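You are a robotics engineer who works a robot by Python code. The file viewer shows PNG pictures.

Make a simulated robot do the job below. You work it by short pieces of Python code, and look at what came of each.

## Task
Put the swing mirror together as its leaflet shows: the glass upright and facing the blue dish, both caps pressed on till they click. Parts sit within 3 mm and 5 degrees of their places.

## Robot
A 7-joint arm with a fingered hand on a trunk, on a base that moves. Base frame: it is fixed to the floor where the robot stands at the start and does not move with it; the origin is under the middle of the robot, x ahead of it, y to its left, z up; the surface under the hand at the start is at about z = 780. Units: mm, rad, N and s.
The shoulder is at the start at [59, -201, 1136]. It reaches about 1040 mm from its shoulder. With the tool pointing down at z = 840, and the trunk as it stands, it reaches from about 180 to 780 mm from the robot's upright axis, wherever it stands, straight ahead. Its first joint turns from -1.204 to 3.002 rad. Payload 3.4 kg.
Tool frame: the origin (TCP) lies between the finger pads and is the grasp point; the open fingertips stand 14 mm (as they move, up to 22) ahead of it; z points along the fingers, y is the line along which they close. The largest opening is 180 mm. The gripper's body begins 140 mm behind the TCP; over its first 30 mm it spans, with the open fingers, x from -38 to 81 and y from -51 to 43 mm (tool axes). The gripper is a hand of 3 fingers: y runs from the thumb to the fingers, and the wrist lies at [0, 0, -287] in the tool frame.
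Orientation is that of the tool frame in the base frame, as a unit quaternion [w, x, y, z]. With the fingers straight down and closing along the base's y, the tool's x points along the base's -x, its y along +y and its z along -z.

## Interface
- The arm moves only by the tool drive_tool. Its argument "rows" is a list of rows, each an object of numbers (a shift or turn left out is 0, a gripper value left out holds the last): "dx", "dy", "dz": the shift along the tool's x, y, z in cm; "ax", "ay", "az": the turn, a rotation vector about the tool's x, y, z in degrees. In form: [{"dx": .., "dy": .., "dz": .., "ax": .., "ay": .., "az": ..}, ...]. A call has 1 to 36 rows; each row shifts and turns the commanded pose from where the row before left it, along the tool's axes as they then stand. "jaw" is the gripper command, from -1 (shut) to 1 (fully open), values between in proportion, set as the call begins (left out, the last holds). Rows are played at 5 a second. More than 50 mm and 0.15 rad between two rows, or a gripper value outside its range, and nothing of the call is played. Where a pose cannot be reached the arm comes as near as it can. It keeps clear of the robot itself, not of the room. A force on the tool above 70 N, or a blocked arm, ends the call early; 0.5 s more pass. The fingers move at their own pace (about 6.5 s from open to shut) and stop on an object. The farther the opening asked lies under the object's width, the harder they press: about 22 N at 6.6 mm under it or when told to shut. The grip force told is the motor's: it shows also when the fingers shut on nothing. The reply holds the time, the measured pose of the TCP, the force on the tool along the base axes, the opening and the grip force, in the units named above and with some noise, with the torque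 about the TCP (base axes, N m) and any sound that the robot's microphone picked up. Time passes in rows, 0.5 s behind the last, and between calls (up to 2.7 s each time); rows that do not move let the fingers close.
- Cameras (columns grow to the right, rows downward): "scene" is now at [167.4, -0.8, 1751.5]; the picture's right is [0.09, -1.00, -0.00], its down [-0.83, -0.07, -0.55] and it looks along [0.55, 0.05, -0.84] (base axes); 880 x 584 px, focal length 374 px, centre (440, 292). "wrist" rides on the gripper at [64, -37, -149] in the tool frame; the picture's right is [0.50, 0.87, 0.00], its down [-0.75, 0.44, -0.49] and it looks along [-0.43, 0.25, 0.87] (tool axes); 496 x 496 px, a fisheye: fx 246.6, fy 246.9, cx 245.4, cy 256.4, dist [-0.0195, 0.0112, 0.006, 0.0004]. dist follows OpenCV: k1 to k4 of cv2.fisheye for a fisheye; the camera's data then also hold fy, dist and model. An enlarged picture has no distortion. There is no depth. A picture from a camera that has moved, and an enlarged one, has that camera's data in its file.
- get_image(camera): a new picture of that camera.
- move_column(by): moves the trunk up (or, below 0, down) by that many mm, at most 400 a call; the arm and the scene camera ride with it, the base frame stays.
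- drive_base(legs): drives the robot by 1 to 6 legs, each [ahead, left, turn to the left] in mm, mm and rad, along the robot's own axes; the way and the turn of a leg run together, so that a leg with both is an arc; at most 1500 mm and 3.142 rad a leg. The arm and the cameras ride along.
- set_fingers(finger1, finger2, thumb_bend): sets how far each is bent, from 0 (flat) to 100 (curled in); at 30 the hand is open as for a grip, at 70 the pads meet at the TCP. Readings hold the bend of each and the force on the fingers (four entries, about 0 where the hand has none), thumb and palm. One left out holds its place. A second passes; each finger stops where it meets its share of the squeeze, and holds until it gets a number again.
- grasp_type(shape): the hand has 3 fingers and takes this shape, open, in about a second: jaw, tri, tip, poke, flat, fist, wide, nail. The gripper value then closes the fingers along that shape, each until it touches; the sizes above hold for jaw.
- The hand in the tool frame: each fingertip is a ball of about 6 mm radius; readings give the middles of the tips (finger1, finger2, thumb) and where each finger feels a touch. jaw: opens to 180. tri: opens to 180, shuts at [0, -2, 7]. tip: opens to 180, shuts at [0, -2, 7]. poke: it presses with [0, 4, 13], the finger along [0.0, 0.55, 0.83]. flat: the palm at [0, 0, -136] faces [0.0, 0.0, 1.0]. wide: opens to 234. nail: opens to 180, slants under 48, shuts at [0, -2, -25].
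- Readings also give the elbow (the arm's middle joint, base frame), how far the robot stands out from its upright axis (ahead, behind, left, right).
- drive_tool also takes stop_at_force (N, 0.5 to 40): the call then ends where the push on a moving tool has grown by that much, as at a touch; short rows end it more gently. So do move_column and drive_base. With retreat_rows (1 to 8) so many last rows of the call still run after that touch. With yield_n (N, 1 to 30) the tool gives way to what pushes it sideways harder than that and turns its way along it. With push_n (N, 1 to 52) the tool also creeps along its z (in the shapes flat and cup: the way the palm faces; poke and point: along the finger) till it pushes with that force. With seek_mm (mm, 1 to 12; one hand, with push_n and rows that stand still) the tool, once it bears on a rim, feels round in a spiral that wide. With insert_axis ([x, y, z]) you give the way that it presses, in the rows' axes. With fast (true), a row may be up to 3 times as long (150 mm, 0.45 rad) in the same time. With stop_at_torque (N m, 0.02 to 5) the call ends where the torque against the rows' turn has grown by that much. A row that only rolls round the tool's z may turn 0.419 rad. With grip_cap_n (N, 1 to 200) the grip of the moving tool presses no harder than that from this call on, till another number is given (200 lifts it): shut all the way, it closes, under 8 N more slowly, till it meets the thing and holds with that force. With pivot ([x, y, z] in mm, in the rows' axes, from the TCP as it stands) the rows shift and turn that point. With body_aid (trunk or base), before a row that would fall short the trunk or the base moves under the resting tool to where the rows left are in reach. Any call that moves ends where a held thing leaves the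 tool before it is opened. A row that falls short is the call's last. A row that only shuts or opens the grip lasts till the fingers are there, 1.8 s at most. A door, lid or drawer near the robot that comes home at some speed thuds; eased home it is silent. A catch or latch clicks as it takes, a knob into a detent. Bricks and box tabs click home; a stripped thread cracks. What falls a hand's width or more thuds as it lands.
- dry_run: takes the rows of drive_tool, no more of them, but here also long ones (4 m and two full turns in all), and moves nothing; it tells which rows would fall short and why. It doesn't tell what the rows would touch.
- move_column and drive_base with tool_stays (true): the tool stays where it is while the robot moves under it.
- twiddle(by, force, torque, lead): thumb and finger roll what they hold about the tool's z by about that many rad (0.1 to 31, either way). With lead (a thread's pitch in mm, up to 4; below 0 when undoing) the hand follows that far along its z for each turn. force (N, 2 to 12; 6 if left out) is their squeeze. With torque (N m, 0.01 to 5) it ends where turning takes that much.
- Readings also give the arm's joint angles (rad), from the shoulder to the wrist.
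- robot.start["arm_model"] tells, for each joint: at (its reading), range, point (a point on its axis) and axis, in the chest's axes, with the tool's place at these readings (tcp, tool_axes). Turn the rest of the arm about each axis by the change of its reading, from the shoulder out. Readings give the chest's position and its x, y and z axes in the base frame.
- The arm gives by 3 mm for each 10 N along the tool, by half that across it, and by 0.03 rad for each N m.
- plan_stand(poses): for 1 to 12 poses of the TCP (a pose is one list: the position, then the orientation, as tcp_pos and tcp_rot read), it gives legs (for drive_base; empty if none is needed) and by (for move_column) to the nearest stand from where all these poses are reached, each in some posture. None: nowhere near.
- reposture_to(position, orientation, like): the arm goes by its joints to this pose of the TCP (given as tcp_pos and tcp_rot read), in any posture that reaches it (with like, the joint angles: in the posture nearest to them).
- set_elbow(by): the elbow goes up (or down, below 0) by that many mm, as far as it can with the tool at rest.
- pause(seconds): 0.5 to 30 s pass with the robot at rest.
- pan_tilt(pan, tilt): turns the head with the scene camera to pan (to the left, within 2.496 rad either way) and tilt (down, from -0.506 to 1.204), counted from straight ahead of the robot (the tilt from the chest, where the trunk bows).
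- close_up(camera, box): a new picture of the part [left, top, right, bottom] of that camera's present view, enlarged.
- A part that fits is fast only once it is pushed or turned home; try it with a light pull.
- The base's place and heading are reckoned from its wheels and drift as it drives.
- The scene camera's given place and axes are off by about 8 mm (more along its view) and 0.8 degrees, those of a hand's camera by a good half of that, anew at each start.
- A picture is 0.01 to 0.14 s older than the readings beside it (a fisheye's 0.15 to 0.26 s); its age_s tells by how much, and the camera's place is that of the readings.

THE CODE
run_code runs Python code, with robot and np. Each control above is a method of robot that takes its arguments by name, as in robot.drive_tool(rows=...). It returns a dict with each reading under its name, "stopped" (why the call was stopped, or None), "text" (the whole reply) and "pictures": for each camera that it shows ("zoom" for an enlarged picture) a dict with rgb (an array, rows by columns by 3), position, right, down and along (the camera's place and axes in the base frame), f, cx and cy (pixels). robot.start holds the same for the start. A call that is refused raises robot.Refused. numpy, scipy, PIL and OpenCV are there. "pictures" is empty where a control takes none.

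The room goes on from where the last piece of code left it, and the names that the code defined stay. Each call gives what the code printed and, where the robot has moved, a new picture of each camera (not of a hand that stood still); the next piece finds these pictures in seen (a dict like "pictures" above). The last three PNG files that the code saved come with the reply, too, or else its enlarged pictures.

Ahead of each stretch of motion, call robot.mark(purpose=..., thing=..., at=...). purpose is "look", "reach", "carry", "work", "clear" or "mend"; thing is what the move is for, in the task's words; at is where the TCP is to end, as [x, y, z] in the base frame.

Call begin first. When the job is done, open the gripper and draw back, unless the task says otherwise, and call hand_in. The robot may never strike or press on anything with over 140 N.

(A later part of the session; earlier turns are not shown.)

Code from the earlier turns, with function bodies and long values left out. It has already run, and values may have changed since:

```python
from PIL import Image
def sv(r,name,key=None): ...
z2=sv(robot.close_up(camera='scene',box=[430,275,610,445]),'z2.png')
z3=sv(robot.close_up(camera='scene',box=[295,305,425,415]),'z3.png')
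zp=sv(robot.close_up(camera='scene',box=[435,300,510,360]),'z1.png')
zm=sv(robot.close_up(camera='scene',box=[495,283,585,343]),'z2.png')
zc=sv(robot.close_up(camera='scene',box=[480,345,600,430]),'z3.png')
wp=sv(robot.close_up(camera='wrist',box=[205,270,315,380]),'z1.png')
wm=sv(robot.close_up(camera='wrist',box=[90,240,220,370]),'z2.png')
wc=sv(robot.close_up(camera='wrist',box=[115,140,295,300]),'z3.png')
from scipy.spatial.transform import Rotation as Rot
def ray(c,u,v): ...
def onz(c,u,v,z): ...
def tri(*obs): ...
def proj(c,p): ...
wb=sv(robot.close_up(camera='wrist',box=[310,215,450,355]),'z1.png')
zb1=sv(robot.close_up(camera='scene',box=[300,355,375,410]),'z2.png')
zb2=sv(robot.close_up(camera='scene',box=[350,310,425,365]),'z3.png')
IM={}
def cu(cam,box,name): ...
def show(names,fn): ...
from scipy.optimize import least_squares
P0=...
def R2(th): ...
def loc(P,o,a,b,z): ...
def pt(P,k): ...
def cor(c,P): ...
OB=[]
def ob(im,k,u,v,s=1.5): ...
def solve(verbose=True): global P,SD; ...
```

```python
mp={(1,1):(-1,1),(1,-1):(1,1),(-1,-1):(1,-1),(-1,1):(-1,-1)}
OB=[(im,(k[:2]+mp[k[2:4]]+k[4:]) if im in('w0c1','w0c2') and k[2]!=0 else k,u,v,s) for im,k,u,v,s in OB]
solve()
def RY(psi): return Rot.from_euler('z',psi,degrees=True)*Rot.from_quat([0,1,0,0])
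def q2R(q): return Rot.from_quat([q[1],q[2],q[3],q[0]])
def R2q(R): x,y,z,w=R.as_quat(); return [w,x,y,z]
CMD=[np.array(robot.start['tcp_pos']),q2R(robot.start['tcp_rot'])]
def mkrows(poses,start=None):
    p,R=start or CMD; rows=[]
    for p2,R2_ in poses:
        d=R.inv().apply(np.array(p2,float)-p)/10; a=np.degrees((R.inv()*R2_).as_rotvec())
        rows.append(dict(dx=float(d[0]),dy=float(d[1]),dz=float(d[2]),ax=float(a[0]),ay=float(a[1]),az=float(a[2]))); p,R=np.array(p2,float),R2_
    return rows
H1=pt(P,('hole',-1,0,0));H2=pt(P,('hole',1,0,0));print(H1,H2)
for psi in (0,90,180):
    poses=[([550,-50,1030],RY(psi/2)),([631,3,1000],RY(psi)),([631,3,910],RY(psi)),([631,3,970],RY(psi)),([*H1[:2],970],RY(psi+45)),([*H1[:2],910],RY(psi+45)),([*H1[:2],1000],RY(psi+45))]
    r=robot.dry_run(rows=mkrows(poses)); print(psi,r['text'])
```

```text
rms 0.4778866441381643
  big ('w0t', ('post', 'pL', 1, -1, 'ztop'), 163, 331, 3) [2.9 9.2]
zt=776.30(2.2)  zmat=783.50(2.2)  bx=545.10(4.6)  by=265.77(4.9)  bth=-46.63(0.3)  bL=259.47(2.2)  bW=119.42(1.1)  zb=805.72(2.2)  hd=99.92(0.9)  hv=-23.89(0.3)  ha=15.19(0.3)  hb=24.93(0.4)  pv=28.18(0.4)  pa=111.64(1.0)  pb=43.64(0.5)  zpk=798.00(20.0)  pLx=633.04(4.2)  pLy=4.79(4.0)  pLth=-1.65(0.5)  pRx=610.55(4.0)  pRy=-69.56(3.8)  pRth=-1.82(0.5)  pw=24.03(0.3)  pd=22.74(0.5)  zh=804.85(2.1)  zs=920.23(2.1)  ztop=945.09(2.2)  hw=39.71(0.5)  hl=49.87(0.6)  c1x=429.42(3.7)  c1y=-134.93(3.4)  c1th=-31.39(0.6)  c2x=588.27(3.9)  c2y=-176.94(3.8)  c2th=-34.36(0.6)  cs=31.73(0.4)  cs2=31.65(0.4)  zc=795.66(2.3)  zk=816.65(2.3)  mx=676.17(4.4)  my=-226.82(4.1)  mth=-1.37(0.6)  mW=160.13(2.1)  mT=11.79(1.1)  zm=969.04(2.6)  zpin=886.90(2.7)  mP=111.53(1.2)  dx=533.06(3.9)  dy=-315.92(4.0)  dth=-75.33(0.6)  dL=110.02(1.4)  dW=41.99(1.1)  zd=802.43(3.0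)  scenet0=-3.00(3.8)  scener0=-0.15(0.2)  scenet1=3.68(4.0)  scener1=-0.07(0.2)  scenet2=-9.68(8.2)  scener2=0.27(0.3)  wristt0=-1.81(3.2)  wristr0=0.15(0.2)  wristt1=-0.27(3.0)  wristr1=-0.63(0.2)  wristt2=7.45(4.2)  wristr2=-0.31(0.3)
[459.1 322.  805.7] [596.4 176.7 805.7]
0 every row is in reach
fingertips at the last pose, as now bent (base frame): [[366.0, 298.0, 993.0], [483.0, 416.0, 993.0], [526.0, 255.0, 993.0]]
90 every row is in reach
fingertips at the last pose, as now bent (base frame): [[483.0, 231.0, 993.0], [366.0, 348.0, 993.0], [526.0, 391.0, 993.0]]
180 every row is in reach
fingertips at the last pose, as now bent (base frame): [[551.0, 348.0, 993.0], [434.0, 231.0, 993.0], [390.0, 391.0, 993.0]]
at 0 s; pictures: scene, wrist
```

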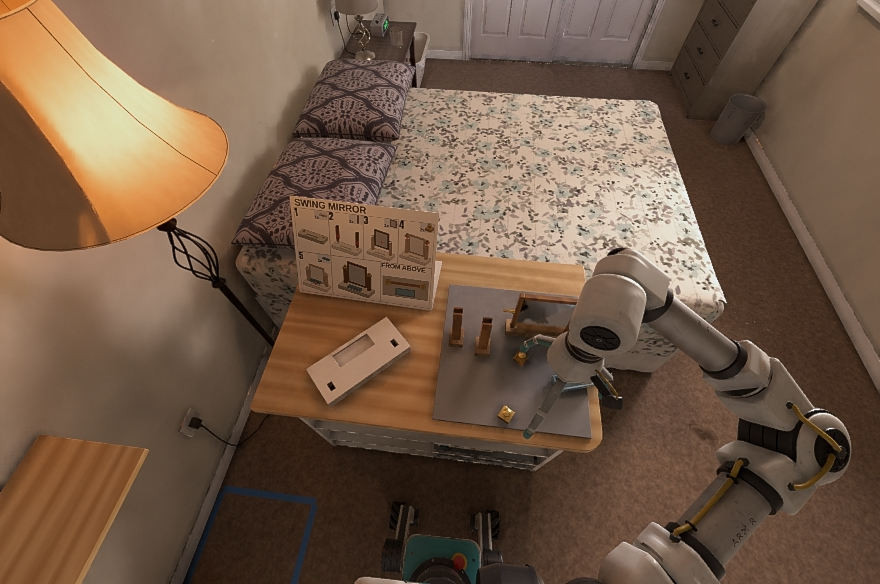

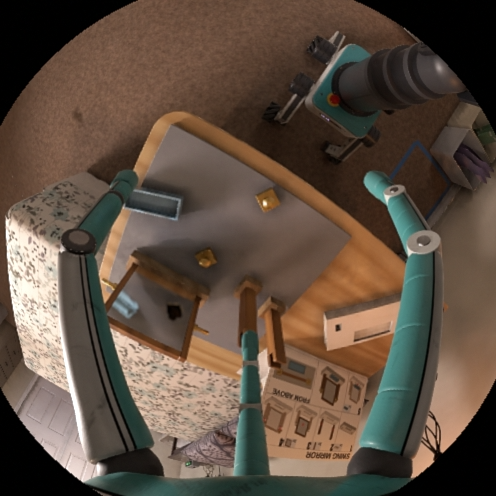

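```python
from scipy.interpolate import PchipInterpolator, CubicSpline
from scipy.spatial.transform import Slerp
from scipy.ndimage import gaussian_filter1d
LAST=robot.start
def path(way,step=30,astep=6.5,blend=12,nmin=3,start=None):
    """flowing path through waypoints [(pos,Rot)], corners rounded, eased at both ends"""
    s0=start or CMD
    ps=np.array([s0[0]]+[w[0] for w in way],float);Rs=Rot.concatenate([s0[1]]+[w[1] for w in way])
    c=[max(np.linalg.norm(ps[i+1]-ps[i])/step,np.degrees((Rs[i].inv()*Rs[i+1]).magnitude())/astep,1e-3) for i in range(len(way))]
    s=np.r_[0,np.cumsum(c)];N=2001;u=np.linspace(0,s[-1],N)
    X=np.array([np.interp(u,s,ps[:,i]) for i in range(3)]).T;Q=Slerp(s,Rs)(u).as_quat()
    for i in range(1,N):
        if Q[i]@Q[i-1]<0: Q[i]*=-1
    Y=np.hstack([X,Q])
    if len(way)>1 and blend>0:
        E=np.vstack([2*Y[0]-Y[:0:-1],Y,2*Y[-1]-Y[-2::-1]]);Y=gaussian_filter1d(E,min(blend/step/s[-1]*N,N/4.1),axis=0)[N-1:2*N-1]
    n=max(nmin,int(np.ceil(s[-1]+2)));t=np.arange(n)+.5
    v=np.minimum(1,np.minimum(t,n-t)/2.0);f=np.cumsum(v)/v.sum()
    Z=np.array([np.interp(f*(N-1),np.arange(N),Y[:,i]) for i in range(7)]).T
    return [(z[:3],Rot.from_quat(z[3:])) for z in Z]
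def ypr(R):
    return (R*Rot.from_quat([0,1,0,0]).inv()).as_euler('zyx',degrees=True)
def rep(r):
    global LAST; LAST=r
    print('stopped:',r['stopped'],'| t',r['time_s'],'| tcp',r['tcp_pos'],'cmd',CMD[0],'| yaw,tilt',np.round(ypr(q2R(r['tcp_rot'])),2).tolist())
    print(' F',r['wrist_force'],'T',r['ft_torque'],'gap',r['finger_gap'],'grip',r['gripper_force'],'ff',r['finger forces'],'\n tips',r['fingertips'],'\n q',r['joint angles'],'elbow',r['elbow'],'chest',r['chest position'])
    known=('time_s','tcp_pos','tcp_rot','wrist_force','ft_torque','finger_gap','gripper_force','shape','bend','finger forces','fingertips:','joint angles','elbow','trunk travel','robot x','stands out','chest ','head pan')
    for l in r['text'].splitlines():
        if not l.startswith(known): print(' >',l[:400])
def play(poses,**kw):
    r=robot.drive_tool(rows=mkrows(poses),**kw)
    if r['stopped'] or any(k in kw for k in('push_n','yield_n')): CMD[:]=[np.array(r['tcp_pos']),q2R(r['tcp_rot'])]
    else: CMD[:]=[np.array(poses[-1][0],float),poses[-1][1]]
    rep(r);return r
def go(way,step=30,astep=6.5,blend=12,nmin=3,hold=0,**kw):
    ps=path(way,step,astep,blend,nmin);return play(ps+[ps[-1]]*hold,**kw)
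def J(mm): return mm/90-1
def cup(cam,p,half,name):
    c=robot.get_image(camera=cam)['pictures'][cam];c['cam']=cam;u,v=proj(cor(c,P),p)
    W,H=(880,584) if cam=='scene' else (496,496);hx=half*W/H
    u=np.clip(u,hx,W-hx);v=np.clip(v,half,H-half)
    return cu(cam,[u-hx,v-half,u+hx,v+half],name)
sc=dict(robot.start['pictures']['scene'],cam='scene');sc=cor(sc,P)
print('leaflet foot',onz(sc,299,292,777),onz(sc,432,310,777))
robot.mark(purpose='reach',thing='post',at=[610,-70,912])
r=go([([590,-81,1015],RY(-1.7)),([610.5,-69.6,980],RY(-1.7))],step=20,jaw=J(56))
```

```text
leaflet foot [758.2 508.5 777. ] [728.1  84.8 777. ]
stopped: None | t 4.5 | tcp [610.1, -67.9, 980.9] cmd [610.5 -69.6 980. ] | yaw,tilt [-1.49, 0.11, 0.0]
 F [-0.1, 0.2, 0.9] T [-0.03, -0.02, 0.0] gap 55.0 grip 0.0 ff [0.0, 0.0, 0.0, 0.1, 0.1, 0.0] 
 tips [[29.2, 16.7, 7.6], [-28.8, 17.1, 8.0], [-0.2, -33.7, 7.2]] 
 q [1.963, 0.49, -1.632, 1.347, -1.363, 1.682, 2.457] elbow [401.4, -354.3, 1225.9] chest [44.8, -4.2, 1138.6]
 > joints allow a turn about the tool's z of: [0.524, -5.411]
at 4 s; pictures: scene, wrist
```

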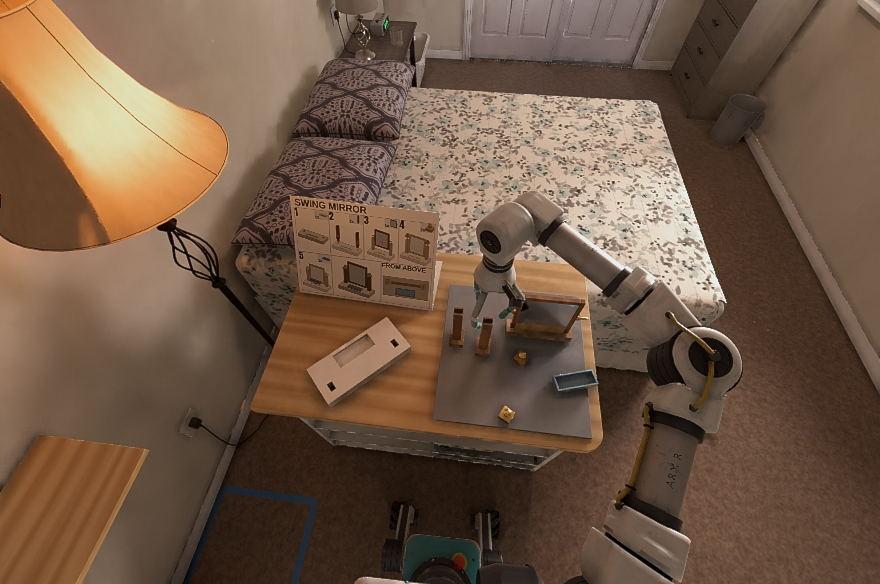

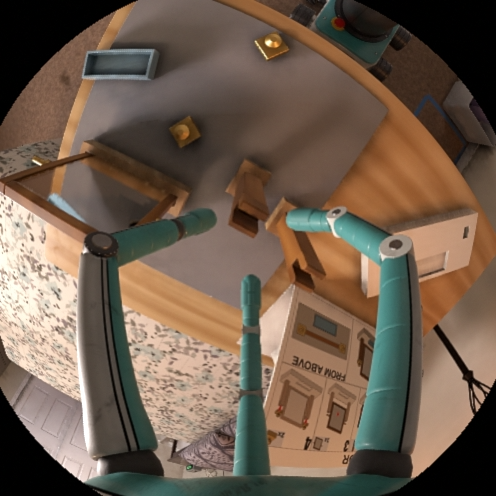

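```python
cu('wrist',[205,153,295,243],'w1p');cup('wrist',pt(P,('cap','c2',0,0,'zc')),28,'w1c2')
cup('wrist',pt(P,('cap','c1',0,0,'zc')),28,'w1c1');cu('wrist',[72,25,168,105],'w1d')
cu('wrist',[415,203,485,285],'w1b');cu('wrist',[262,190,340,295],'w1q')
show(['w1p','w1c2'],'z1.png');show(['w1c1','w1d'],'z2.png');show(['w1b','w1q'],'z3.png')
def pred(im,ks,off=0): print(im,{k:tuple(np.round(proj(cor(IM[im],P),pt(P,k))+[off,0]).astype(int).tolist()) for k in ks})
S4=[(1,1),(1,-1),(-1,-1),(-1,1)]
pred('w1p',[('hold','pR',a,b,'zh') for a,b in S4]+[('post','pR',a,b,z) for a,b in S4 for z in('zs','ztop')])
pred('w1c2',[('cap','c2',a,b,'zc') for a,b in S4],496);pred('w1c1',[('cap','c1',a,b,'zc') for a,b in S4]);pred('w1d',[('dish',a,b,'zd') for a,b in S4],496)
pred('w1b',[('hole',-1,a,b) for a,b in S4]+[('base',-1,1,'zb'),('base',-1,-1,'zb'),('pock',-1,1,'zb'),('pock',-1,-1,'zb')])
```

```text
w1p {('hold', 'pR', 1, 1, 'zh'): (257, 304), ('hold', 'pR', 1, -1, 'zh'): (124, 227), ('hold', 'pR', -1, -1, 'zh'): (222, 46), ('hold', 'pR', -1, 1, 'zh'): (361, 133), ('post', 'pR', 1, 1, 'zs'): (267, 418), ('post', 'pR', 1, 1, 'ztop'): (270, 479), ('post', 'pR', 1, -1, 'zs'): (147, 352), ('post', 'pR', 1, -1, 'ztop'): (136, 407), ('post', 'pR', -1, -1, 'zs'): (213, 238), ('post', 'pR', -1, -1, 'ztop'): (210, 282), ('post', 'pR', -1, 1, 'zs'): (337, 310), ('post', 'pR', -1, 1, 'ztop'): (348, 362)}
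w1c2 {('cap', 'c2', 1, 1, 'zc'): (744, 395), ('cap', 'c2', 1, -1, 'zc'): (649, 234), ('cap', 'c2', -1, -1, 'zc'): (784, 145), ('cap', 'c2', -1, 1, 'zc'): (876, 314)}
w1c1 {('cap', 'c1', 1, 1, 'zc'): (204, 400), ('cap', 'c1', 1, -1, 'zc'): (149, 256), ('cap', 'c1', -1, -1, 'zc'): (259, 163), ('cap', 'c1', -1, 1, 'zc'): (310, 317)}
w1d {('dish', 1, 1, 'zd'): (812, 291), ('dish', 1, -1, 'zd'): (797, 214), ('dish', -1, -1, 'zd'): (949, 264), ('dish', -1, 1, 'zd'): (950, 334)}
w1b {('hole', -1, 1, 1): (289, 231), ('hole', -1, 1, -1): (307, 182), ('hole', -1, -1, -1): (345, 174), ('hole', -1, -1, 1): (326, 224), ('base', -1, 1, 'zb'): (328, 340), ('base', -1, -1, 'zb'): (424, 111), ('pock', -1, 1, 'zb'): (170, 355), ('pock', -1, -1, 'zb'): (192, 282)}
at 4 s; pictures: z1.png, z2.png, z3.png
```

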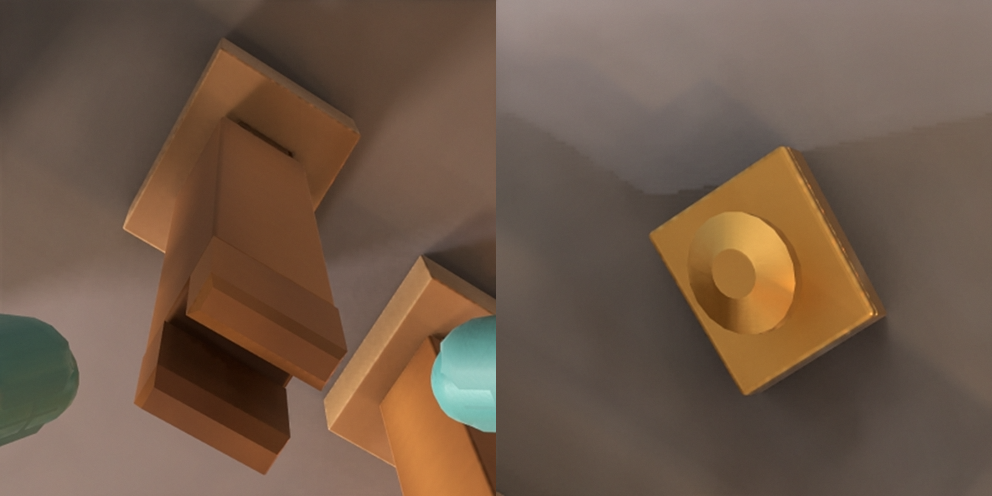

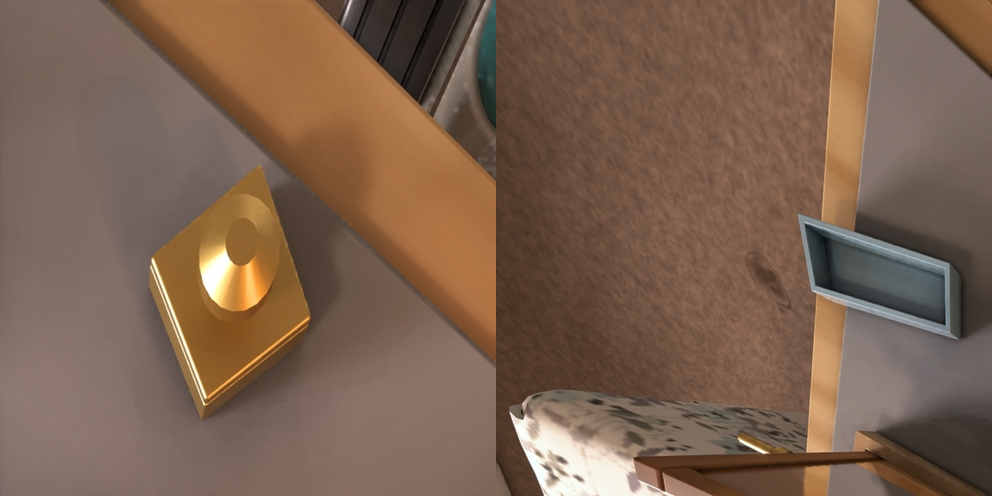

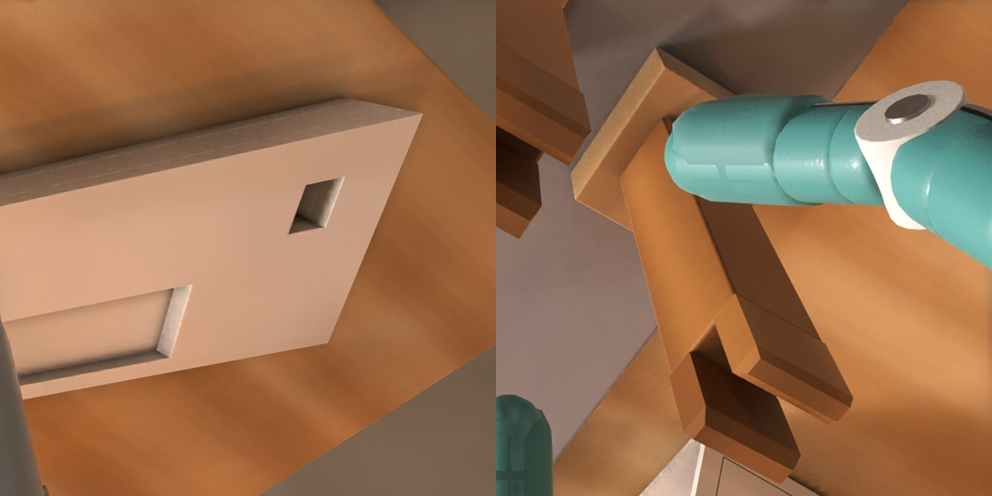

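```python
cu('scene',[540,358,612,406],'s1d');cu('scene',[497,285,595,350],'s1m');cu('scene',[430,270,565,360],'s1p')
show('s1d','z1.png');show('s1m','z2.png');show('s1p','z3.png')
print(IM['s1p']['position'],IM['zp']['position'],IM['s1p']['along'].tolist(),IM['zp']['along'].tolist())
for n in ('w1p','w1c1','w1b'): print(IM[n]['position'],IM[n]['along'].tolist(),IM[n]['right'].tolist())
for i in range(4):
    r=robot.get_image(camera='wrist');print(r.get('tcp_pos'),r.get('tcp_rot'),r.get('time_s'),r.get('fingertips'))
```

```text
[ 168.9    1.3 1751.4] [ 167.4   -0.8 1751.5] [0.5452, 0.0536, -0.8366] [0.5459, 0.0545, -0.8361]
[ 546.4 -103.2 1130.2] [0.4322, 0.2348, -0.8707] [-0.4762, 0.8793, 0.0008]
[ 546.4 -103.2 1130.2] [0.4322, 0.2348, -0.8707] [-0.4762, 0.8793, 0.0008]
[ 546.4 -103.2 1130.2] [0.4322, 0.2348, -0.8707] [-0.4762, 0.8793, 0.0008]
None None None None
None None None None
None None None None
None None None None
at 4 s; pictures: z1.png, z2.png, z3.png
```

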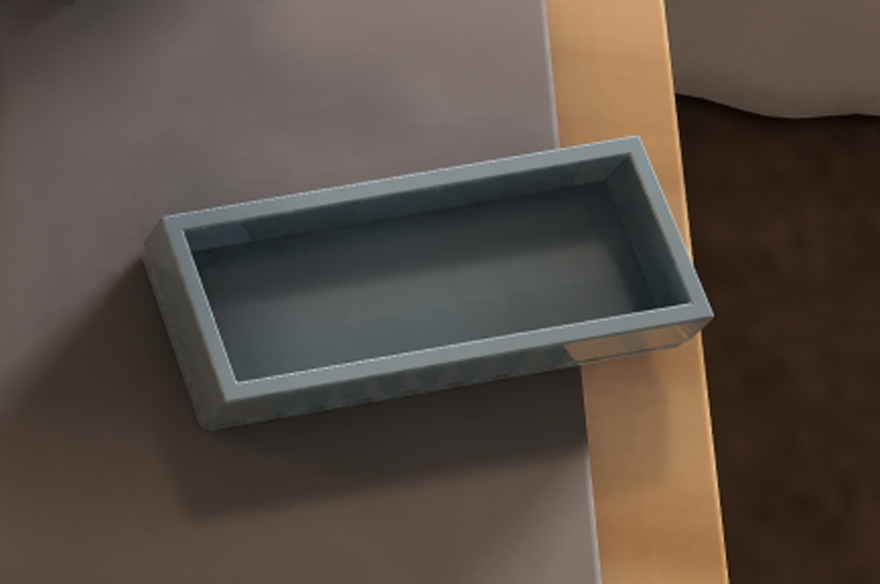

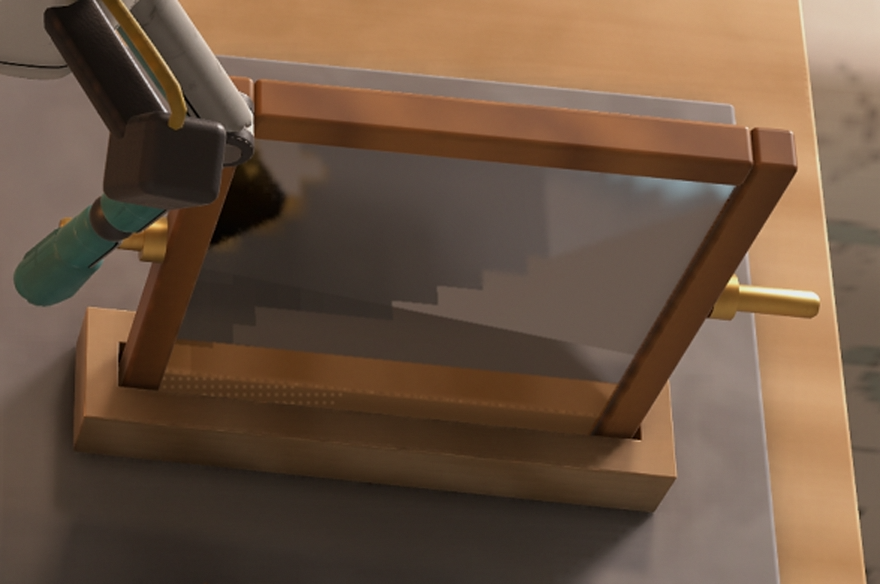

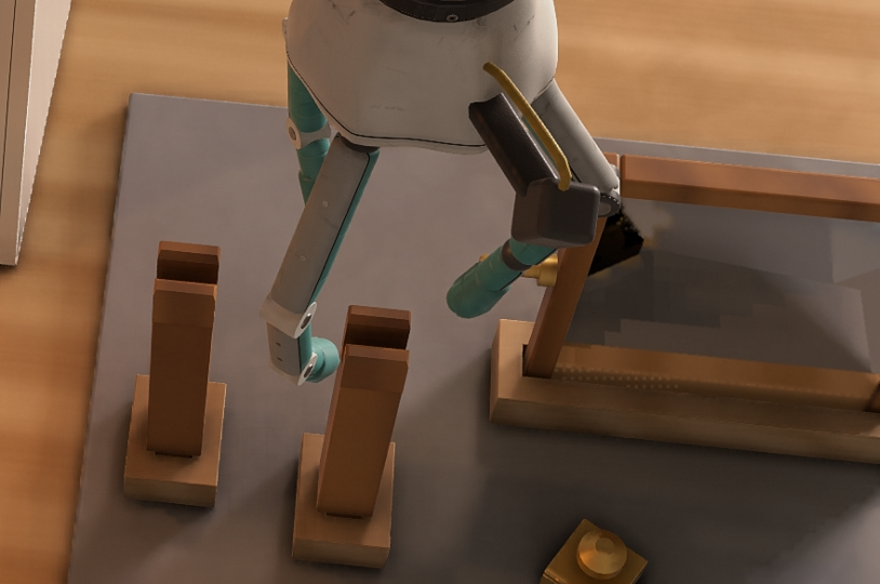

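```python
def obs(im,d,s=2,off=0):
    for k,(u,v) in d.items(): ob(im,k,u-off,v,s)
obs('w1p',{('hold','pR',1,-1,'zh'):(123,228),('hold','pR',-1,-1,'zh'):(221,46),('hold','pR',-1,1,'zh'):(360,133),('post','pR',1,-1,'ztop'):(135,403),('post','pR',-1,-1,'zs'):(213,236),('post','pR',-1,-1,'ztop'):(210,277),('post','pR',-1,1,'zs'):(337,309),('post','pR',-1,1,'ztop'):(347,356),('post','pR',-1,-1,'zh'):(225,117),('hold','pL',1,-1,'zh'):(328,428),('hold','pL',-1,-1,'zh'):(433,280)})
obs('w1c2',{('cap','c2',1,1,'zc'):(745,396),('cap','c2',1,-1,'zc'):(649,234),('cap','c2',-1,-1,'zc'):(784,146),('cap','c2',-1,1,'zc'):(877,316),('cap','c2',0,0,'zk'):(733,274)},2.5,496)
obs('w1c1',{('cap','c1',1,1,'zc'):(205,399),('cap','c1',1,-1,'zc'):(151,257),('cap','c1',-1,-1,'zc'):(261,164),('cap','c1',-1,1,'zc'):(312,317),('cap','c1',0,0,'zk'):(242,241)},3)
obs('w1d',{('dish',1,1,'zd'):(812,291),('dish',1,-1,'zd'):(798,213),('dish',-1,-1,'zd'):(950,263),('dish',-1,1,'zd'):(950,335)},1.5,496)
obs('w1b',{('hole',-1,1,1):(288,235),('hole',-1,1,-1):(306,185),('hole',-1,-1,-1):(345,176),('hole',-1,-1,1):(325,227),('base',-1,1,'zb'):(328,344),('base',-1,-1,'zb'):(423,113),('pock',-1,1,'zb'):(170,358),('pock',-1,-1,'zb'):(192,284),('base',-1,-1,'zt'):(350,97),('pock',-1,1,'zpk'):(156,350)},1.5)
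obs('w1q',{('hold','pL',1,-1,'zh'):(575,199),('hold','pL',-1,-1,'zh'):(666,68),('post','pL',-1,-1,'zs'):(735,293),('post','pL',-1,1,'zs'):(823,342),('post','pL',1,-1,'zs'):(669,375),('post','pL',-1,-1,'ztop'):(757,344),('post','pL',-1,1,'ztop'):(852,396),('post','pL',1,-1,'ztop'):(684,431)},2,496)
obs('s1d',{('dish',1,1,'zd'):(639,136),('dish',1,-1,'zd'):(714,316),('dish',-1,-1,'zd'):(225,402),('dish',-1,1,'zd'):(163,216)},2)
obs('s1m',{('mir',1,-1,'zm'):(794,130),('mir',-1,-1,'zm'):(799,166),('pin',-1):(820,305),('mir',-1,-1,'zh'):(634,438),('mir',-1,1,'zh'):(121,386)},3)
solve()
def tool_cam(c,r=None):
    r=r or LAST;R=q2R(r['tcp_rot']);c=cor(c,P);d=dict(c);d['position']=R.inv().apply(c['position']-np.array(r['tcp_pos']))
    for k in('right','down','along'): d[k]=R.inv().apply(c[k])
    return d
def onplane(c,u,v,n,k):
    o,d=ray(c,u,v);n=np.array(n,float);return o+d*(k-o@n)/(d@n)
tc=tool_cam(dict(seen['wrist'],cam='wrist'));print(tc['position'])
for uv in[(100,241),(181,221),(210,217),(120,455)]: print(uv,onplane(tc,*uv,[1,0,0],8),onplane(tc,*uv,[1,0,0],0))
def tri2(*o): return tri(*[(cor(IM[n],P),u,v) for n,u,v in o])
IM['w1']=dict(seen['wrist'],cam='wrist');Rt=q2R(LAST['tcp_rot'])
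for o in ([('w1',397,244),('s1p',310,316)],[('w1q',909-496,108),('s1p',311,366)],[('w1',100,241),('s1p',609,203)]):
    p,e=tri2(*o);print(Rt.inv().apply(p-LAST['tcp_pos']),e)
```

```text
rms 0.627012119438568
  big ('zp', ('post', 'pR', -1, -1, 'ztop'), 633, 247, 2) [-0.7  5.2]
  big ('w0t', ('post', 'pL', -1, -1, 'ztop'), 228, 286, 3) [-2.7 -8.8]
  big ('w1q', ('post', 'pL', -1, -1, 'ztop'), 261, 344, 2) [-1.2  5.2]
  big ('w1q', ('post', 'pL', -1, 1, 'ztop'), 356, 396, 2) [0.9 6. ]
zt=776.29(2.1)  zmat=783.31(2.0)  bx=546.16(3.7)  by=266.26(3.4)  bth=-46.65(0.1)  bL=260.26(0.6)  bW=120.11(0.4)  zb=804.76(2.0)  hd=100.21(0.2)  hv=-23.91(0.2)  ha=15.25(0.2)  hb=25.09(0.3)  pv=28.34(0.3)  pa=111.99(0.4)  pb=43.91(0.4)  zpk=797.37(2.2)  pLx=633.93(3.5)  pLy=4.39(3.2)  pLth=-1.77(0.3)  pRx=611.35(3.5)  pRy=-70.16(3.2)  pRth=-1.81(0.3)  pw=24.02(0.2)  pd=23.26(0.2)  zh=804.88(2.0)  zs=920.37(2.0)  ztop=943.61(2.0)  hw=39.66(0.3)  hl=49.92(0.3)  c1x=429.82(3.5)  c1y=-135.53(3.2)  c1th=-31.39(0.4)  c2x=589.15(3.5)  c2y=-177.70(3.2)  c2th=-34.40(0.4)  cs=31.81(0.2)  cs2=31.74(0.2)  zc=795.49(2.0)  zk=816.63(2.1)  mx=676.31(3.5)  my=-227.47(3.2)  mth=-1.60(0.2)  mW=160.30(0.7)  mT=11.69(0.8)  zm=969.44(2.2)  zpin=887.67(2.3)  mP=111.73(0.6)  dx=533.71(3.4)  dy=-316.45(3.2)  dth=-75.35(0.2)  dL=109.75(0.4)  dW=41.90(0.4)  zd=803.10(2.2)  scenet0=-2.80(3.5)  scener0=0.01(0.1)  scenet1=5.58(3.4)  scener1=-0.06(0.1)  scenet2=-12.04(3.3)  scener2=0.29(0.1)  wristt0=-2.32(3.2)  wristr0=0.19(0.0)  wristt1=0.35(3.0)  wristr1=-0.68(0.0)  wristt2=7.37(2.7)  wristr2=-0.40(0.1)
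[  58.5  -37.  -142.9]
(100, 241) [  8.  -64.  -79.5] [  0.  -68.3 -69.5]
(181, 221) [  8.  -44.2 -38.4] [  0.  -45.3 -21.9]
(210, 217) [  8.  -32.2 -17.5] [  0.  -31.4   2.4]
(120, 455) [   8.   -33.8 -134.8] [   0.   -33.3 -133.5]
[ 55.5  28.8 -70.9] [0.6, 0.6]
[ 46.9  25.1 -20.9] [0.4, 0.4]
[ -6.9 -71.9 -60.9] [0.1, 0.1]
at 4 s; pictures: none, as the robot has not moved
```

```python
cu('wrist',[75,218,125,268],'f1');cu('wrist',[372,220,422,270],'f2');cu('wrist',[165,190,225,250],'f3');cu('wrist',[283,185,353,255],'f4');cu('wrist',[213,268,288,343],'f5');cu('wrist',[228,370,273,415],'f6')
show(['f1','f2'],'z1.png');show(['f3','f4'],'z2.png');show(['f5','f6'],'z3.png')
R1=LAST
for n,t in(('f3',[0,-33.7,7.5]),('f4',[29.1,16.85,7.5]),('f5',[-29.1,16.85,7.5])):
    c=tool_cam(IM[n]);print(n,proj(c,t),c['f']/((t-c['position'])@c['along']))
```

```text
f3 [361.4 203.6] 11.780054513747121
f4 [ 96.  224.5] 9.624704505337586
f5 [256.   61.6] 8.429113897852314
at 4 s; pictures: z1.png, z2.png, z3.png
```

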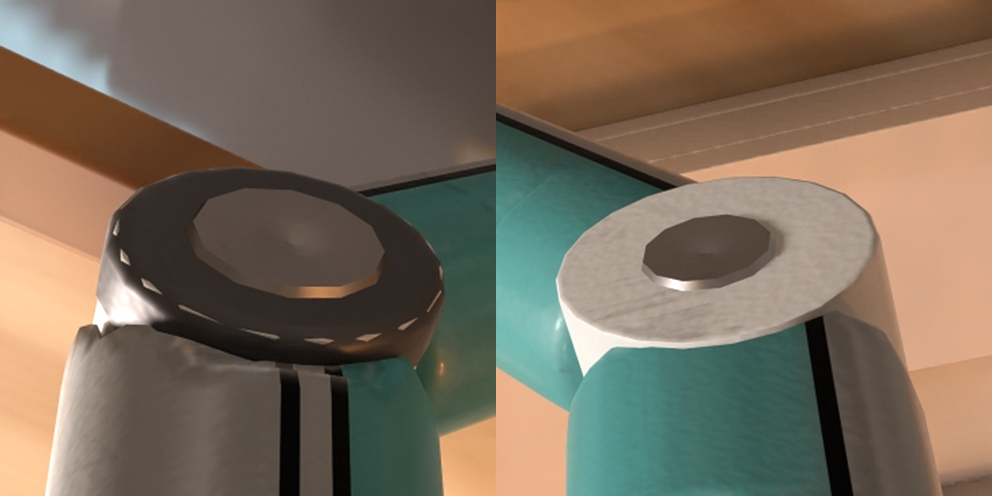

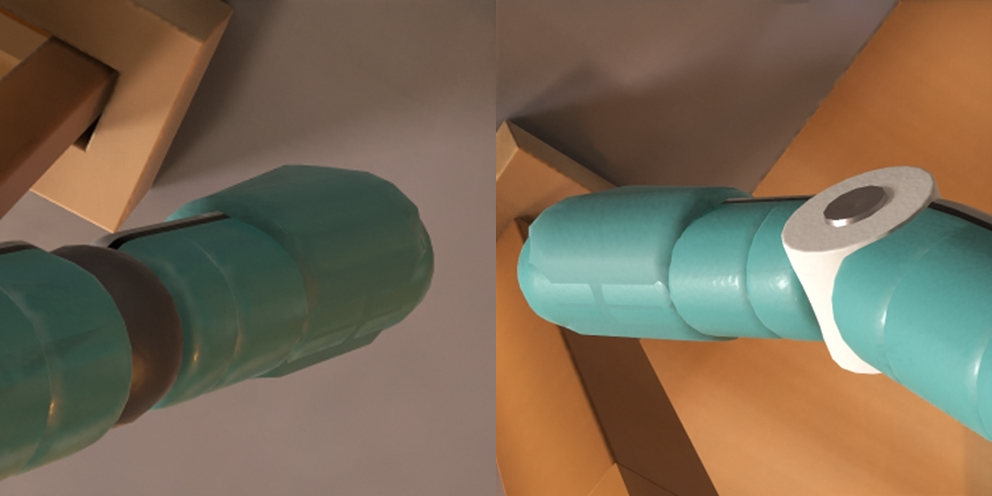

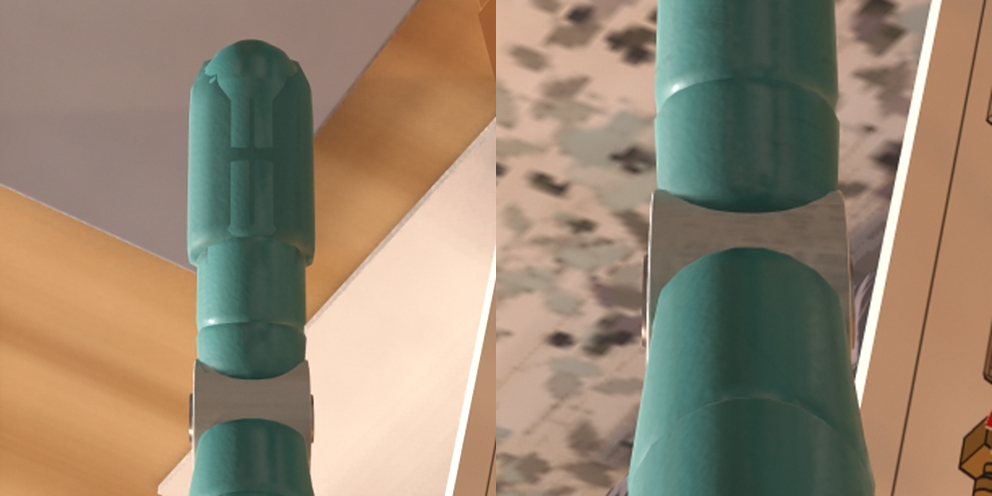

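```python
_pt=pt
def pt(P,k):
    if k[0]=='abs': return np.array(k[1:])
    return _pt(P,k)
def tcp_from_cam(c):
    # tool pose that belongs to the camera data
    A=np.array([c['right'],c['down'],c['along']]).T;R=Rot.from_matrix(A@AC.T);return c['position']-R.apply(TC),R
L=[]
for r,c in((robot.start,IM['wp']),(R1,IM['w1p'])):
    R=q2R(r['tcp_rot']);L.append((R.inv().apply(c['position']-r['tcp_pos']),R.inv()*Rot.from_matrix(np.array([c['right'],c['down'],c['along']]).T)));print(np.round(L[-1][0],2).tolist(),np.round(L[-1][1].as_matrix().T,4).tolist())
TC=np.mean([l[0] for l in L],0);AC=Rot.concatenate([l[1] for l in L]).mean().as_matrix()
p1,Rr=tcp_from_cam(IM['f3'])
for n,t,uv in(('f3',[0,-33.6,7.5],(360,258)),('f4',[29.1,16.8,7.5],(82,266)),('f5',[-29.1,16.8,7.5],(252,92))): ob(n,('abs',*(p1+Rr.apply(t))),*uv,4)
solve()
```

```text
[62.4, -37.0, -149.27] [[0.5005, 0.8657, 0.002], [-0.7541, 0.437, -0.4902], [-0.4253, 0.2439, 0.8716]]
[63.06, -36.95, -149.17] [[0.4989, 0.8667, 0.0002], [-0.7538, 0.434, -0.4934], [-0.4277, 0.246, 0.8698]]
rms 0.6248815311222984
  big ('zp', ('post', 'pR', -1, -1, 'ztop'), 633, 247, 2) [-0.6  5.3]
  big ('w0t', ('post', 'pL', -1, -1, 'ztop'), 228, 286, 3) [-2.7 -8.7]
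  big ('w1q', ('post', 'pL', -1, -1, 'ztop'), 261, 344, 2) [-1.2  5.2]
  big ('w1q', ('post', 'pL', -1, 1, 'ztop'), 356, 396, 2) [0.9 6. ]
zt=776.96(1.3)  zmat=783.93(1.1)  bx=541.21(0.6)  by=264.72(0.7)  bth=-46.63(0.1)  bL=260.28(0.6)  bW=120.11(0.4)  zb=805.46(1.2)  hd=100.22(0.2)  hv=-23.91(0.2)  ha=15.25(0.2)  hb=25.09(0.3)  pv=28.34(0.3)  pa=111.99(0.4)  pb=43.91(0.4)  zpk=798.08(1.5)  pLx=629.14(0.5)  pLy=2.87(0.4)  pLth=-1.74(0.3)  pRx=606.60(0.5)  pRy=-71.70(0.3)  pRth=-1.78(0.3)  pw=24.03(0.2)  pd=23.26(0.2)  zh=805.51(1.1)  zs=921.05(1.1)  ztop=944.29(1.1)  hw=39.66(0.3)  hl=49.92(0.3)  c1x=425.06(0.5)  c1y=-137.16(0.5)  c1th=-31.36(0.4)  c2x=584.43(0.5)  c2y=-179.26(0.4)  c2th=-34.37(0.4)  cs=31.81(0.2)  cs2=31.75(0.2)  zc=796.15(1.1)  zk=817.29(1.2)  mx=671.65(0.9)  my=-229.00(0.5)  mth=-1.58(0.2)  mW=160.32(0.7)  mT=11.71(0.8)  zm=970.11(1.4)  zpin=888.30(1.6)  mP=111.75(0.6)  dx=529.06(0.6)  dy=-318.07(0.5)  dth=-75.32(0.2)  dL=109.77(0.4)  dW=41.90(0.4)  zd=803.74(1.2)  scenet0=-1.57(1.6)  scener0=-0.01(0.1)  scenet1=8.98(2.2)  scener1=-0.07(0.1)  scenet2=-15.37(1.7)  scener2=0.27(0.1)  wristt0=-1.46(0.3)  wristr0=0.20(0.0)  wristt1=-3.58(0.3)  wristr1=-0.66(0.0)  wristt2=4.34(1.1)  wristr2=-0.42(0.1)
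at 4 s; pictures: none, as the robot has not moved
```

```python
_rep=rep
def rep(r):
    global TC,AC
    _rep(r)
    c=r.get('pictures',{}).get('wrist')
    if c is not None:
        R=q2R(r['tcp_rot']);L.append((R.inv().apply(c['position']-r['tcp_pos']),R.inv()*Rot.from_matrix(np.array([c['right'],c['down'],c['along']]).T)))
        TC=np.mean([l[0] for l in L],0);AC=Rot.concatenate([l[1] for l in L]).mean().as_matrix()
        p,R=tcp_from_cam(c);print(' cam in tool',np.round(L[-1][0],2).tolist(),'tcp by cam',p,np.round(ypr(R),2).tolist())
def sync():
    c=robot.get_image(camera='wrist')['pictures']['wrist'];CMD[:]=list(tcp_from_cam(c));print('sync',CMD[0],np.round(ypr(CMD[1]),2).tolist())
sync()
robot.mark(purpose='reach',thing='post',at=[606.7,-68.2,872])
go([([606.7,-68.2,950],RY(-1.8)),([606.7,-68.2,872],RY(-1.8))],step=16,blend=6,jaw=J(46))
r=play([tuple(CMD)]*4,jaw=-1)
cu('wrist',[185,150,305,270],'w2a');cu('wrist',[170,200,330,420],'w2b');show(['w2a','w2b'],'z1.png')
```

```text
sync [610.  -67.7 981. ] [-1.54, 0.05, 0.1]
stopped: None | t 6.9 | tcp [607.0, -70.5, 871.8] cmd [606.7 -68.2 872. ] | yaw,tilt [-1.95, 0.12, -0.34]
 F [0.3, 0.4, -0.2] T [0.05, 0.01, -0.02] gap 45.9 grip 0.0 ff [0.0, 0.2, 0.0, 0.0, 0.0, 0.1] 
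 tips [[26.1, 14.5, 7.8], [-25.2, 15.2, 6.9], [0.2, -28.5, 7.3]] 
 q [1.82, 0.515, -1.688, 1.419, -1.468, 1.536, 2.503] elbow [407.7, -362.9, 1172.9] chest [44.9, -4.2, 1138.6]
 > joints allow a turn about the tool's z of: [0.524, -5.411]
stopped: None | t 9.1 | tcp [607.0, -70.9, 871.6] cmd [606.7 -68.2 872. ] | yaw,tilt [-1.95, 0.12, -0.34]
 F [0.6, -1.5, 0.4] T [-0.03, 0.0, 0.03] gap 23.9 grip 15.8 ff [14.7, 14.7, 0.0, 0.1, 9.6, 0.0] 
 tips [[17.0, 8.4, 7.5], [-13.7, 6.9, 7.2], [-0.3, -12.8, 5.1]] 
 q [1.82, 0.515, -1.688, 1.419, -1.468, 1.536, 2.501] elbow [407.7, -362.9, 1172.9] chest [45.0, -4.6, 1138.6]
 > mean force: [-0.12, -0.38, 0.17]
 > touch: [[13.4, 8.3, 6.9], [-10.1, 7.0, 5.9], [-0.2, -8.8, 5.2]]
 > joints allow a turn about the tool's z of: [0.524, -5.411]
at 9 s; pictures: scene, wrist, z1.png
```

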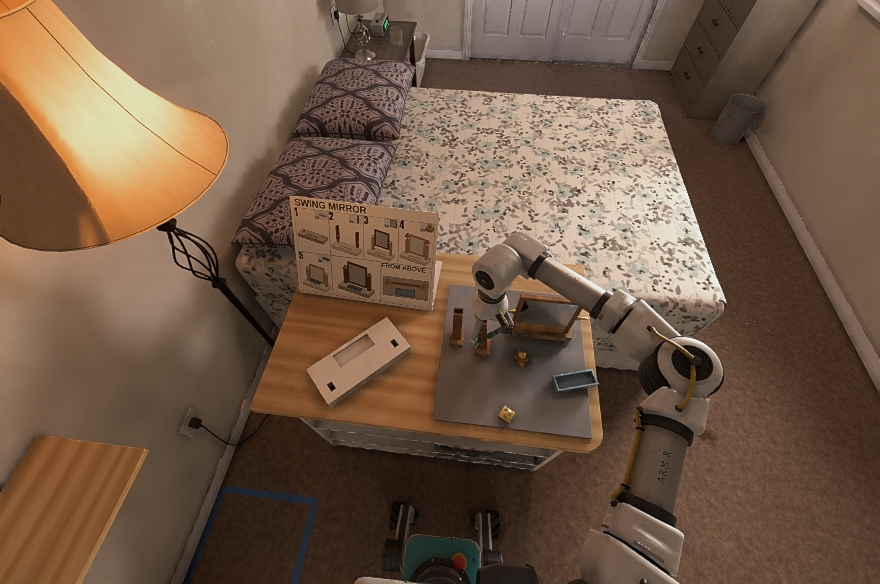

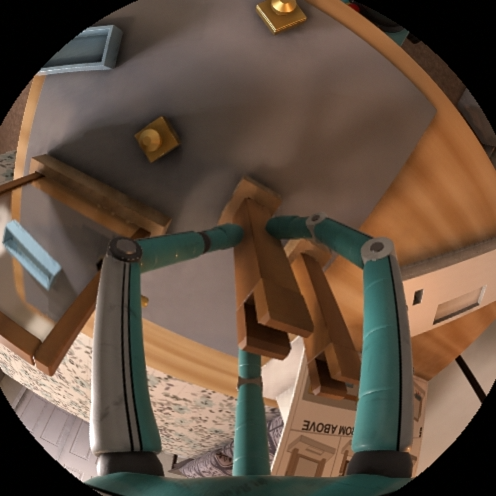

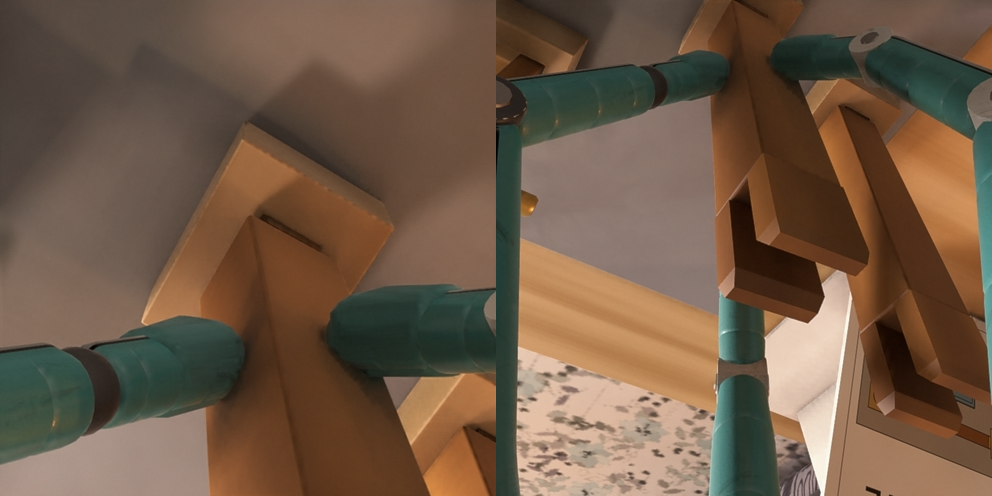

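```python
def fitpose(ob_,p0,R0,sig=None):
    def f(x):
        R=Rot.from_rotvec(x[3:])*R0
        return np.concatenate([proj(cor(IM[im],P),x[:3]+R.apply(l))-np.array(uv) for im,l,uv in ob_])
    r=least_squares(f,np.r_[p0,0,0,0],loss='soft_l1',f_scale=2,x_scale=[1,1,1,.01,.01,.01]);R=Rot.from_rotvec(r.x[3:])*R0
    print('res',np.round(r.fun,1).tolist());print('pose',r.x[:3],'zyx',np.round(R.as_euler('zyx',degrees=True),2).tolist(),'axis',np.round(R.apply([0,0,1]),4).tolist());return r.x[:3],R
def PL(a,b,z): return np.array([a*11.7,b*12,{'zh':0,'zs':115.5,'ztop':138.5}.get(z,z)])
o=[('w2b',PL(-1,-1,'zs'),(762-496,153)),('w2b',PL(-1,1,'zs'),(843-496,187)),('w2b',PL(1,-1,'zs'),(716-496,214)),('w2b',PL(-1,-1,'ztop'),(779-496,229)),('w2b',PL(-1,1,'ztop'),(868-496,263)),('w2b',PL(1,-1,'ztop'),(718-496,289)),('w2a',PL(-1,-1,'zh'),(252,213)),('w2a',PL(1,-1,'zh'),(201,293))]
pp,Rp=fitpose(o,[606,-71,805],Rot.identity())
pred('w2a',[('hold','pR',a,b,'zh') for a,b in S4]);pred('w2b',[('post','pL',a,b,'ztop') for a,b in S4],496)
p,R=tcp_from_cam(IM['w2a']);print(p,np.round(ypr(R),2))
cu('scene',[445,305,520,360],'s2p');show('s2p','z1.png')
```

```text
res [2.5, 0.8, -2.2, 2.5, -0.7, 1.4, -0.7, -5.1, 0.2, -2.0, 0.6, 1.2, 0.8, -2.3, -0.4, 1.1]
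pose [606.3 -70.4 805.3] zyx [-3.52, 0.9, -5.75] axis [0.0157, 0.1002, 0.9948]
w2a {('hold', 'pR', 1, 1, 'zh'): (282, 397), ('hold', 'pR', 1, -1, 'zh'): (141, 323), ('hold', 'pR', -1, -1, 'zh'): (244, 138), ('hold', 'pR', -1, 1, 'zh'): (395, 228)}
w2b {('post', 'pL', 1, 1, 'ztop'): (947, 437), ('post', 'pL', 1, -1, 'ztop'): (879, 412), ('post', 'pL', -1, -1, 'ztop'): (939, 367), ('post', 'pL', -1, 1, 'ztop'): (1010, 397)}
[606.7 -69.4 871. ] [-1.9  0.1 -0.3]
at 9 s; pictures: z1.png
```

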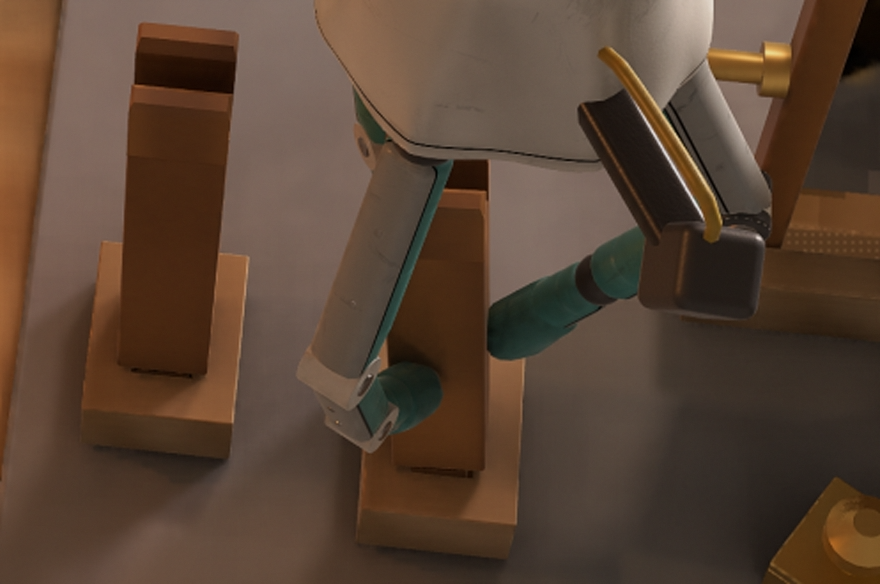

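```python
from PIL import ImageDraw
def overlay(im,segs=(),balls=(),fn=None):
    c=cor(IM[im],P);I=Image.fromarray(np.asarray(IM[im]['rgb']).astype('uint8'));D=ImageDraw.Draw(I)
    for a,b in segs: D.line([tuple(proj(c,a)),tuple(proj(c,b))],fill=(0,255,0),width=1)
    for q,rad in balls:
        u,v=proj(c,q);rr=rad*c['f']/((q-c['position'])@c['along']);D.ellipse([u-rr,v-rr,u+rr,v+rr],outline=(255,0,0))
    if fn: I.save(fn)
    return np.asarray(I)
def box(p,R,hx,hy,z0,z1):
    s=[]
    for i in range(4):
        a,b=S4[i];c,d=S4[(i+1)%4]
        f=lambda a,b,z:p+R.apply([a*hx,b*hy,z])
        s+=[(f(a,b,z0),f(c,d,z0)),(f(a,b,z1),f(c,d,z1)),(f(a,b,z0),f(a,b,z1))]
    return s
B=[(p+R.apply(t),6.3) for t in LAST['fingertips']]
Image.fromarray(np.hstack([overlay('w2a',box(pp,Rp,11.7,12,0,138.5),B),overlay('w2b',box(pp,Rp,11.7,12,0,138.5),B)])).save('z1.png')
overlay('s2p',box(pp,Rp,11.7,12,0,138.5),B,'z2.png')
print(R.inv().apply(pp+Rp.apply([0,0,59])-p),LAST['bend'])
print(seen['wrist']['position'],IM['w2a']['position'])
```

```text
[-0.4  5.   6.9] [65.0, 66.0, 65.0]
[ 543.  -103.4 1020.5] [ 543.  -103.4 1020.5]
at 9 s; pictures: z1.png, z2.png
```

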